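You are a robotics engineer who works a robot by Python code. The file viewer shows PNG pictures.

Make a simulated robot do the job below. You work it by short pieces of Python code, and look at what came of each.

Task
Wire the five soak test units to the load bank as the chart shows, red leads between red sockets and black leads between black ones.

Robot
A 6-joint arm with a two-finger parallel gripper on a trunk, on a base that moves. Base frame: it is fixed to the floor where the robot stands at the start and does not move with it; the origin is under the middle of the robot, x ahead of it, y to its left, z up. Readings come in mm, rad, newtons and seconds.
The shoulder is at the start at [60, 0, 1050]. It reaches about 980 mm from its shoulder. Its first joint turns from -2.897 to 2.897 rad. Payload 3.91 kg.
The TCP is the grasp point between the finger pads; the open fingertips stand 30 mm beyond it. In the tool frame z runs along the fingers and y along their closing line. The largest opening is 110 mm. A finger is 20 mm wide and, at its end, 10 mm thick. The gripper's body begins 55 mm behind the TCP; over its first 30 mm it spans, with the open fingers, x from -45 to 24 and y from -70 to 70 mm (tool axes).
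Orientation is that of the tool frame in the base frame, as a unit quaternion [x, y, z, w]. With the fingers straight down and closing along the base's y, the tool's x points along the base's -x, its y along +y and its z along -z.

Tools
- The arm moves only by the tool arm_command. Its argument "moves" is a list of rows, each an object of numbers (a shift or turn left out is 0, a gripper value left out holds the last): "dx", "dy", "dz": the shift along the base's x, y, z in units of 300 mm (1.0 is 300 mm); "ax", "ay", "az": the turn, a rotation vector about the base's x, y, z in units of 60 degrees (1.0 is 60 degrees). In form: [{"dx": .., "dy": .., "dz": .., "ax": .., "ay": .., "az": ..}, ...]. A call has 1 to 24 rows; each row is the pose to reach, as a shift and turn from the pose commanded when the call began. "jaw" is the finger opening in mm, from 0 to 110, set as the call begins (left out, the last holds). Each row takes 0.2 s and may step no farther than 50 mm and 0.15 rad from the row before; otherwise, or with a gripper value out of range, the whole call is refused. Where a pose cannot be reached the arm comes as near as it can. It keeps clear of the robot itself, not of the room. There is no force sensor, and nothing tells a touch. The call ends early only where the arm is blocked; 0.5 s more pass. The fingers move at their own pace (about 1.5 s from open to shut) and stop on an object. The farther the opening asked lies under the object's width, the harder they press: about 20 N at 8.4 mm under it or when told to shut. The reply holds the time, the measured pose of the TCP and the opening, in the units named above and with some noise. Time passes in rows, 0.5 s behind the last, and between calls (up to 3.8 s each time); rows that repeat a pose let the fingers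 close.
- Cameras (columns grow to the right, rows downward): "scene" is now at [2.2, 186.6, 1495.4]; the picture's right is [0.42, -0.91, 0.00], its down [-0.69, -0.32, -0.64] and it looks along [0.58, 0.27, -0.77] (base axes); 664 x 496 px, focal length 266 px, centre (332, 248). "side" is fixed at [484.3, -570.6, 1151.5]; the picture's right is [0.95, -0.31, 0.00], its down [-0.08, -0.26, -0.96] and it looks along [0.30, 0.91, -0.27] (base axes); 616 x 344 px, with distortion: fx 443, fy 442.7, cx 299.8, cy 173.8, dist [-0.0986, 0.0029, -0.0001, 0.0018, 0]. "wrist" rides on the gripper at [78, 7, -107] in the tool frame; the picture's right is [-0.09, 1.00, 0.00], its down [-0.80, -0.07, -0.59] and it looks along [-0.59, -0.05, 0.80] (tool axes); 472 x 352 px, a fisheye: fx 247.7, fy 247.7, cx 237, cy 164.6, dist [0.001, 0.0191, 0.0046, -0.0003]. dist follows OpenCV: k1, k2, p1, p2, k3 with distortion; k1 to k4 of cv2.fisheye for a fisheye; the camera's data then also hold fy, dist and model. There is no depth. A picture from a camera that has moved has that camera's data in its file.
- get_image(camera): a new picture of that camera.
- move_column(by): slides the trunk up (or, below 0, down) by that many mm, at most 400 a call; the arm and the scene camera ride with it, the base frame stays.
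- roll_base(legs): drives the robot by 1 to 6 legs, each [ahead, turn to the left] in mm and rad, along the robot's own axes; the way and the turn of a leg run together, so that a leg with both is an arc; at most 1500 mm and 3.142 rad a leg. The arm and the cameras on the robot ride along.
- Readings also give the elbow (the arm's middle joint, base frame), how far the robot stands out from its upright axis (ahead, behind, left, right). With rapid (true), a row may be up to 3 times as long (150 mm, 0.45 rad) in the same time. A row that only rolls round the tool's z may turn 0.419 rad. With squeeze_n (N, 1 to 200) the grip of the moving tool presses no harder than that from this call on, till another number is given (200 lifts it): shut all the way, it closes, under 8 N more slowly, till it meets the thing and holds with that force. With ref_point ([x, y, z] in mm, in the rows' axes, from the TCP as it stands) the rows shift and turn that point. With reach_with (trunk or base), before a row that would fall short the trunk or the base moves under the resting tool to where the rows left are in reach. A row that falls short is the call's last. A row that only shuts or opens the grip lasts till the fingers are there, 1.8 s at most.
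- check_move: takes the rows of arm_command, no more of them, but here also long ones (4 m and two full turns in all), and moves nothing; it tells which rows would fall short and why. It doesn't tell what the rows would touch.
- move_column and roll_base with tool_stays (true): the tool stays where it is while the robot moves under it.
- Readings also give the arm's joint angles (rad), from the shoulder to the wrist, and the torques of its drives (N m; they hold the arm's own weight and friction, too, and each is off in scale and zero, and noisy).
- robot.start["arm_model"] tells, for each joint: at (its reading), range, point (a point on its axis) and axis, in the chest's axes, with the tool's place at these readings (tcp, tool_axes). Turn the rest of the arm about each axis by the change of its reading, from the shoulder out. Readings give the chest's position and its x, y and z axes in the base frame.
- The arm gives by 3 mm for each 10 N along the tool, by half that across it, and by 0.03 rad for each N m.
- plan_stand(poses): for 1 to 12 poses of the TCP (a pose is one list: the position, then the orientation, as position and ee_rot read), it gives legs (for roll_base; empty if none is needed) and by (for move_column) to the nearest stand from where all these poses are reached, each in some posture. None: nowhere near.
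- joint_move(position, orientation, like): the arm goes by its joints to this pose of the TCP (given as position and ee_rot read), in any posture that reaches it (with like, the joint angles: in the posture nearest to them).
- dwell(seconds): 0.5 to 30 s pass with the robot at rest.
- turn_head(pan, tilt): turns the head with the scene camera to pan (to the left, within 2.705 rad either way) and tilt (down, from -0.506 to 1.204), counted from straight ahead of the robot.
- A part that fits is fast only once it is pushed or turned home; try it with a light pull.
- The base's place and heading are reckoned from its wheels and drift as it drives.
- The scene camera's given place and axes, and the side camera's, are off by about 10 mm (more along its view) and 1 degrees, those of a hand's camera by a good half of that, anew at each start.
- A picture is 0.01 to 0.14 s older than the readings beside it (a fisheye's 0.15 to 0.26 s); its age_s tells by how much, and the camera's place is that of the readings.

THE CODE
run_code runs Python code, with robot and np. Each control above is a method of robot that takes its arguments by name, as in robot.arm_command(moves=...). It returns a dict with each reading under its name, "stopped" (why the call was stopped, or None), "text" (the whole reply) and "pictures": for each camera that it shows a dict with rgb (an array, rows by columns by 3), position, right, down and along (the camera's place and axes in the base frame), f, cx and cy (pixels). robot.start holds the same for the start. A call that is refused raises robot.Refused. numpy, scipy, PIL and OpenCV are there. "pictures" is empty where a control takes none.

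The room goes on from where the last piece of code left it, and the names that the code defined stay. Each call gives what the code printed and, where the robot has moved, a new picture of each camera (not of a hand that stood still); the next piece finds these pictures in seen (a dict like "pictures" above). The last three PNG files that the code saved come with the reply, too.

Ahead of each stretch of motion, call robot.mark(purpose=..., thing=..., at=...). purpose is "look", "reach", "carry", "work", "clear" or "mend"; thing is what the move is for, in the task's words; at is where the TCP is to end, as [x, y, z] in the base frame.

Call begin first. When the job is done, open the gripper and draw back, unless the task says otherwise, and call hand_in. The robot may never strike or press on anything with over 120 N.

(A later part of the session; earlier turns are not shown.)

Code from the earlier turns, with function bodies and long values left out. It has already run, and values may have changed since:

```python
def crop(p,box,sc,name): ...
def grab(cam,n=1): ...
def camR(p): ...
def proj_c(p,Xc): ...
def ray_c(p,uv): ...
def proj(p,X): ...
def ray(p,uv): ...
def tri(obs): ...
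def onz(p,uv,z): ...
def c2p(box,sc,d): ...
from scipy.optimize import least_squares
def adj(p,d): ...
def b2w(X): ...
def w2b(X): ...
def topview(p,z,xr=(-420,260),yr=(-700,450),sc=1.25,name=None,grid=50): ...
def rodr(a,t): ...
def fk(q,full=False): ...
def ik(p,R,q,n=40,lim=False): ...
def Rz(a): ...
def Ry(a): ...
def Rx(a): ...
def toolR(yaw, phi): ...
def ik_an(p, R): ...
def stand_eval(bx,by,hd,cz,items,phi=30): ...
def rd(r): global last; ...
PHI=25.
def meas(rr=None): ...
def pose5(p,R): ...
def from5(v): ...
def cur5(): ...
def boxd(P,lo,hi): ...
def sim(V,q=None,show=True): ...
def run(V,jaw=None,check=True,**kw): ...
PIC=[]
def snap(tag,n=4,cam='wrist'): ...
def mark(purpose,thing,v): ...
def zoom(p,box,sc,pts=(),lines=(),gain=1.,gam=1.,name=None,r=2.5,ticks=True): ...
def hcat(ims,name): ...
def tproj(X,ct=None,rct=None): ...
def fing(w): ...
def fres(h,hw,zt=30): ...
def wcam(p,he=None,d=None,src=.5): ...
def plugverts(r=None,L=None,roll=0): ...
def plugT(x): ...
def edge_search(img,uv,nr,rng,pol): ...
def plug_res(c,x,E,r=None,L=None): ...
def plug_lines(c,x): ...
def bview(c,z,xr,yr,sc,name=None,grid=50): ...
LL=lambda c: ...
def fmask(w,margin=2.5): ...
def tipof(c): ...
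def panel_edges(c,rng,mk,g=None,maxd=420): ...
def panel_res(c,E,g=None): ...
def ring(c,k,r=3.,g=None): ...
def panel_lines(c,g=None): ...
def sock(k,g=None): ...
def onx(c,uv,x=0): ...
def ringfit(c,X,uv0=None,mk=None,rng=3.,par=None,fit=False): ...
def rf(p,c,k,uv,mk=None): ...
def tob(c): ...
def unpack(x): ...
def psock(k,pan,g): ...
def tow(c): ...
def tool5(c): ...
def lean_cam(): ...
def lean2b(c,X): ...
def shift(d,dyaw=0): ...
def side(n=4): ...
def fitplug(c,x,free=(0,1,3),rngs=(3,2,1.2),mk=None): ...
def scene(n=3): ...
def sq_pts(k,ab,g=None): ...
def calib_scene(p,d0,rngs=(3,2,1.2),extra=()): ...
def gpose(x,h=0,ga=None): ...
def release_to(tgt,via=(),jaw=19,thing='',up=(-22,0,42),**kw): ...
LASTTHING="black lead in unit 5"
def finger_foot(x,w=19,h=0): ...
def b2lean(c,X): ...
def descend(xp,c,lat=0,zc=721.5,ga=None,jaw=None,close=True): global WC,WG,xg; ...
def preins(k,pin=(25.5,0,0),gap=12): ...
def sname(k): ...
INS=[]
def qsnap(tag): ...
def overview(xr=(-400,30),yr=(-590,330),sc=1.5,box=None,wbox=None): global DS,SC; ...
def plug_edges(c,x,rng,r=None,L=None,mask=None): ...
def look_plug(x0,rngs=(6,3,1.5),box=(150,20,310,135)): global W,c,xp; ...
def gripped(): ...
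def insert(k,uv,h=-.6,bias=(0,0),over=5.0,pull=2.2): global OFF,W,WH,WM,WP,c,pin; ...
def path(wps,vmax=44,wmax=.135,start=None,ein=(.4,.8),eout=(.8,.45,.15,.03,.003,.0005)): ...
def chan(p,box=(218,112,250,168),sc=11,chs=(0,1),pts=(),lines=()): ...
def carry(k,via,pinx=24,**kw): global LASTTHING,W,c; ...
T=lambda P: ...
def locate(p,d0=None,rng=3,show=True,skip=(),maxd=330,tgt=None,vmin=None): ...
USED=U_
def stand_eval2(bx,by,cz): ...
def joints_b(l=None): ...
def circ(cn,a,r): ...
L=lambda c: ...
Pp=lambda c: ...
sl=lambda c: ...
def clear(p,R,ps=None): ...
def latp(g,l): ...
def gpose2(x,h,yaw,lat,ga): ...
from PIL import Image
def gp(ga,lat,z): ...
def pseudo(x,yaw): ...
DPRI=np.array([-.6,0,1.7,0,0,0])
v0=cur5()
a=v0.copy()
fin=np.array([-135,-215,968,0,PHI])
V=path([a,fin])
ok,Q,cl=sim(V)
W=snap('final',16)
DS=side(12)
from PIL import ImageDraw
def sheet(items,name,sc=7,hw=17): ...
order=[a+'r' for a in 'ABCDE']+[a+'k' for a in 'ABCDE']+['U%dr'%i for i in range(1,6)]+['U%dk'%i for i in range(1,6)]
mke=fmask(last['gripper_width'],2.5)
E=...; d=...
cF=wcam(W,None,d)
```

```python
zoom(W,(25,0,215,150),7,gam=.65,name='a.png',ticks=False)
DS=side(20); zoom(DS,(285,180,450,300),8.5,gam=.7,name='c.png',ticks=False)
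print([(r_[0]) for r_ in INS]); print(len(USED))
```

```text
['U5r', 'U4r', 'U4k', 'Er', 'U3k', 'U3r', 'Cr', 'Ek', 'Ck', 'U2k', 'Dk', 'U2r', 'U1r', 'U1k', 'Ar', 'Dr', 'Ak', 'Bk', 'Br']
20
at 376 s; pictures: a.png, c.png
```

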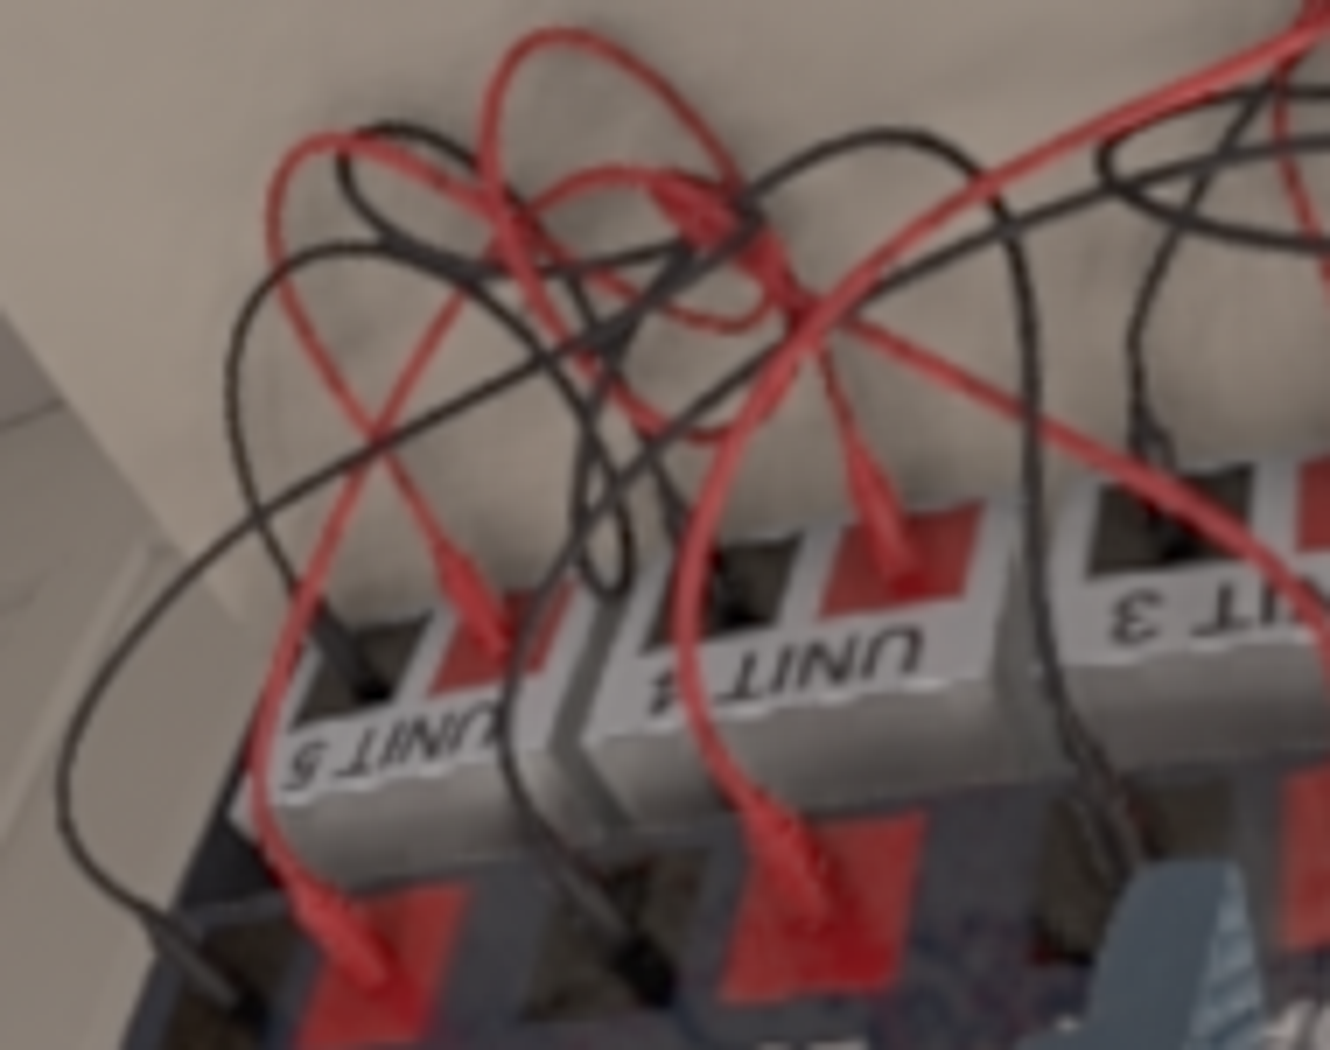

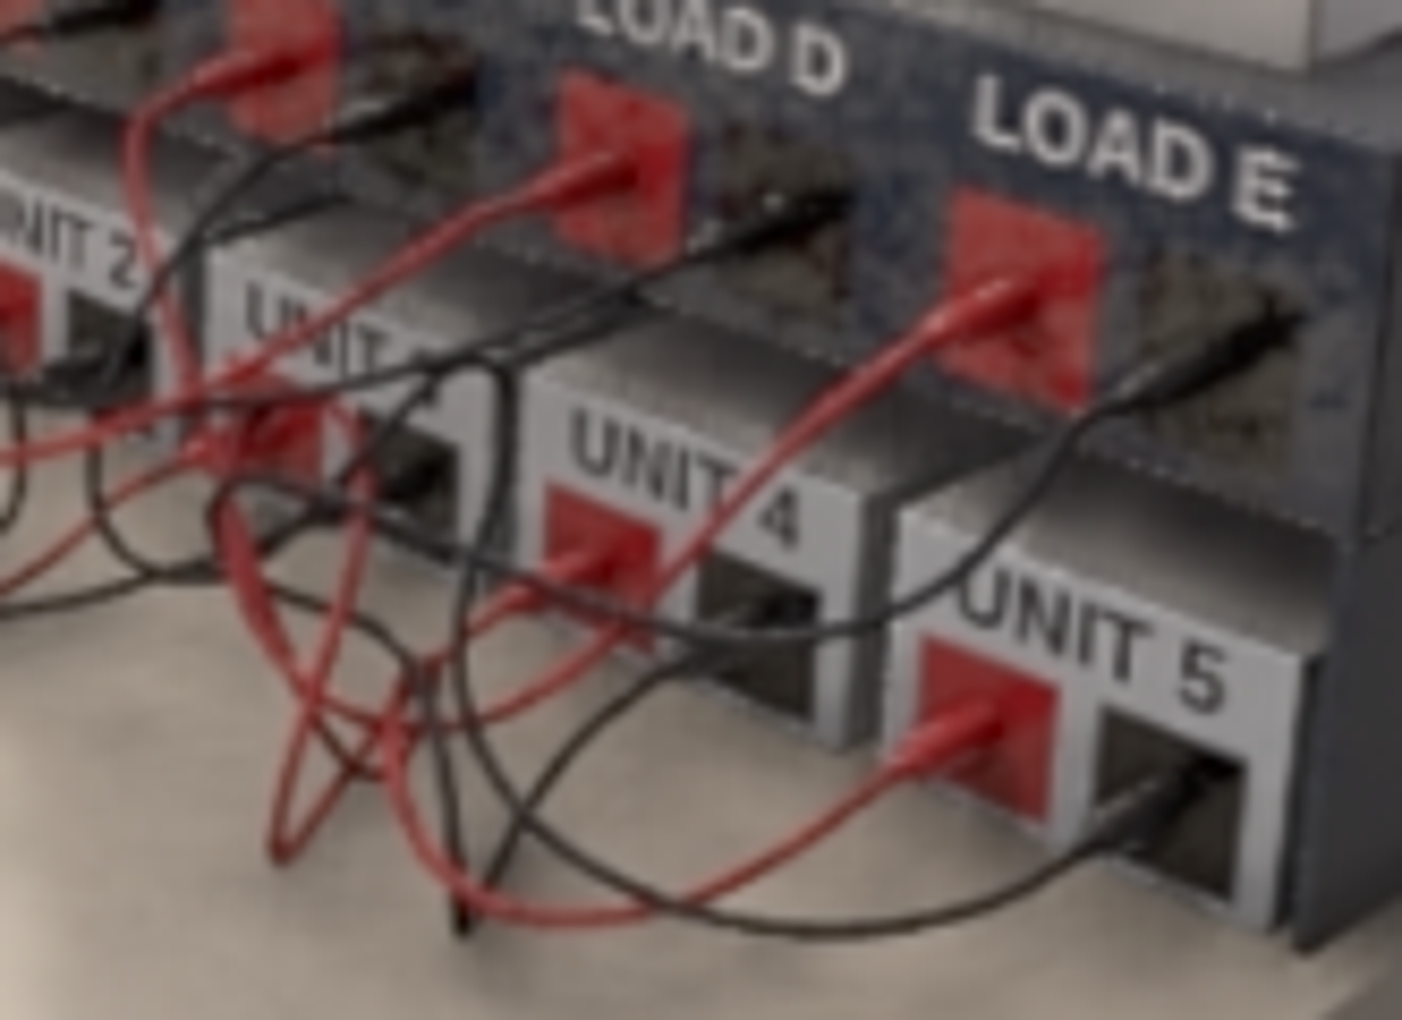

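```python
tags=[(i,p['tag'],p['last']['time_s']) for i,p in enumerate(PIC)]
print([t for t in tags if t[1].startswith('preins')][:10])
def pick(t): return [p for p in PIC if p['tag']==t][-1]
def two(ts,name):
    ims=[zoom(pick(t),(0,0,472,190),2.9,gam=.65,ticks=False) for t in ts]
    S=Image.new('RGB',(ims[0].width,sum(i.height for i in ims)))
    for j,i in enumerate(ims): ImageDraw.Draw(i).text((4,4),ts[j],fill=(255,255,0)); S.paste(i,(0,j*ims[0].height))
    S.save(name)
two(['preins Er','preins Cr'],'a.png'); two(['preins Ek','preins Ck'],'b.png')
```

```text
[(4, 'preins1', 16.3), (14, 'preins U5r', 34.1), (21, 'preins U4r', 44.9), (28, 'preins U4k', 59.8), (36, 'preins Er', 71.2), (37, 'preins Er', 71.2), (44, 'preins U3k', 86.3), (51, 'preins U3r', 103.1), (58, 'preins Cr', 119.8), (66, 'preins Ek', 140.6)]
at 376 s; pictures: a.png, b.png
```

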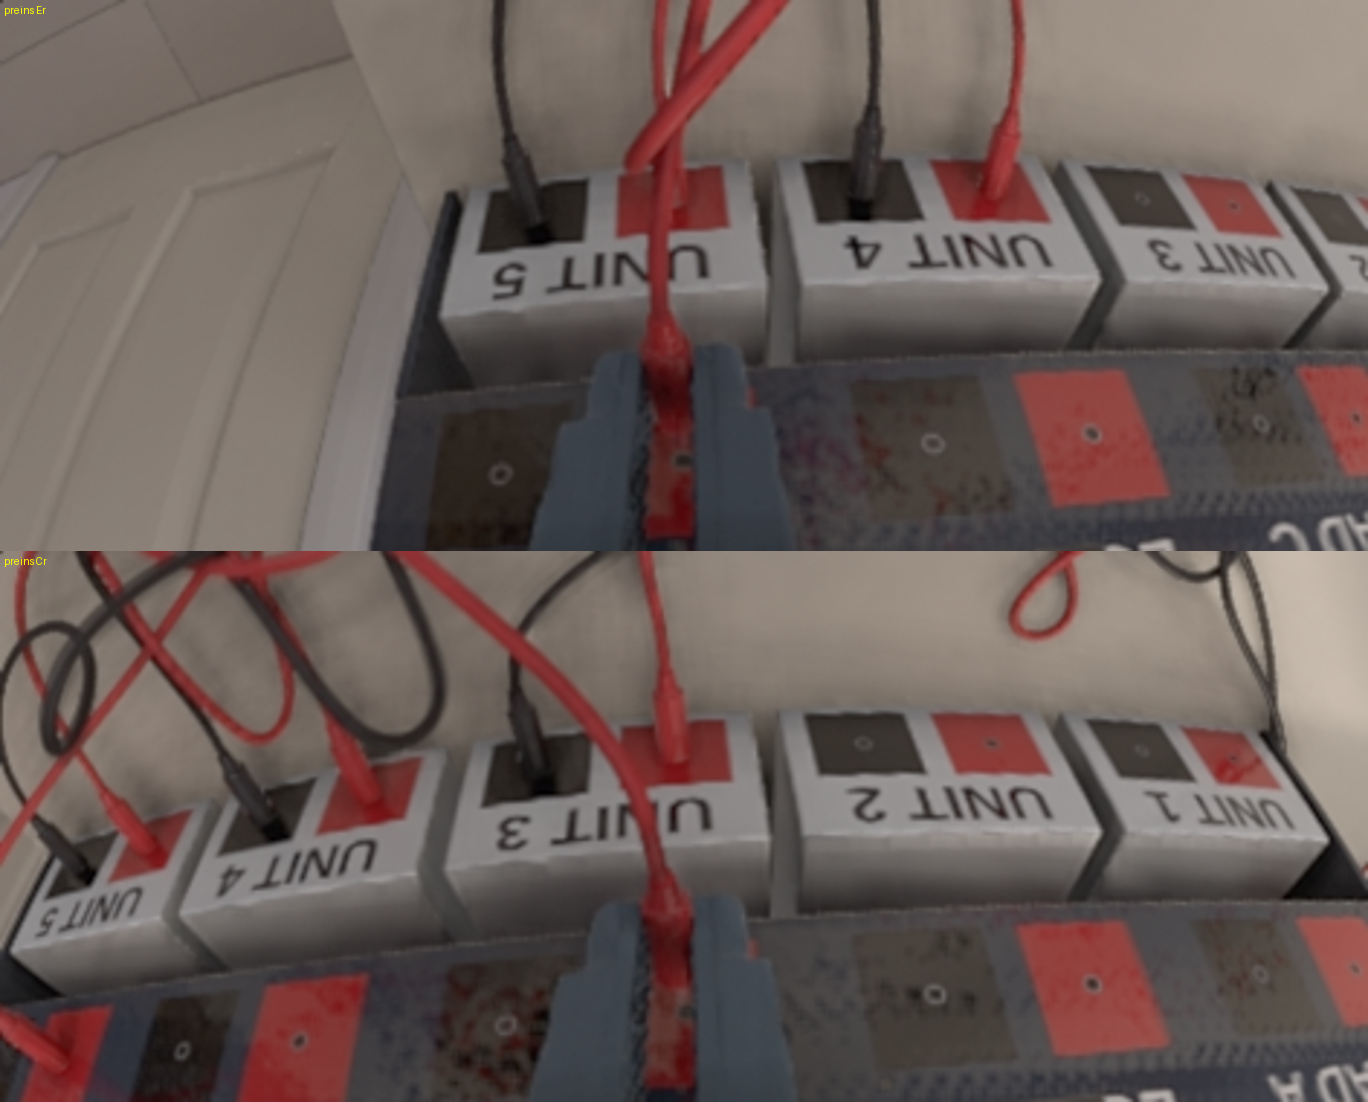

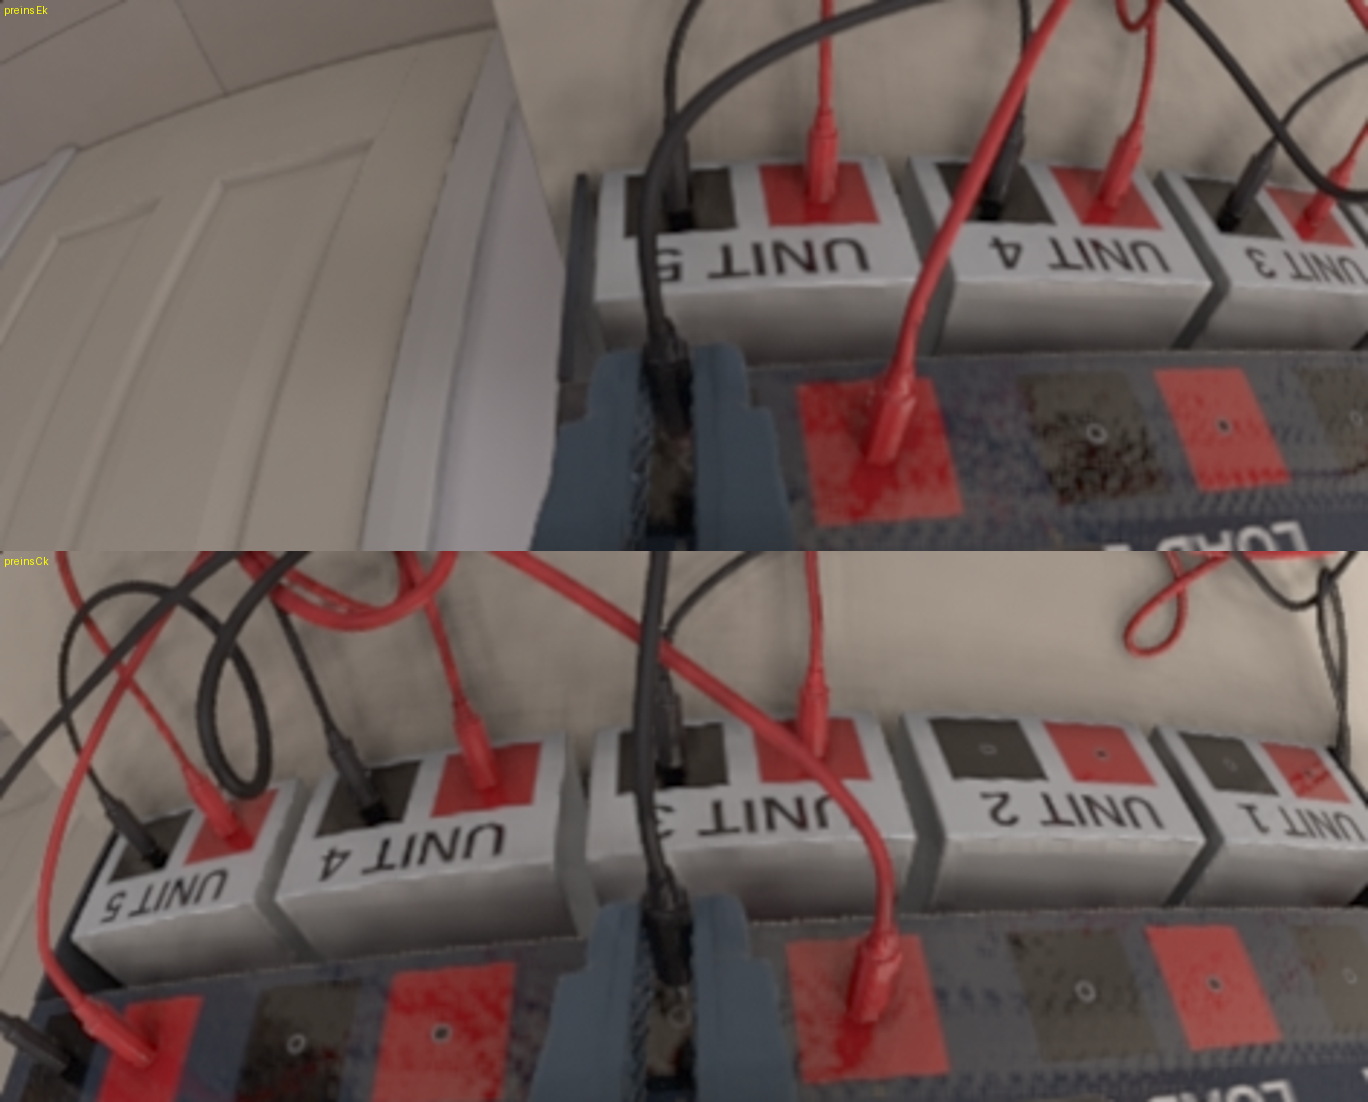

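Request:
hand_in()

```text
Handed in.
```

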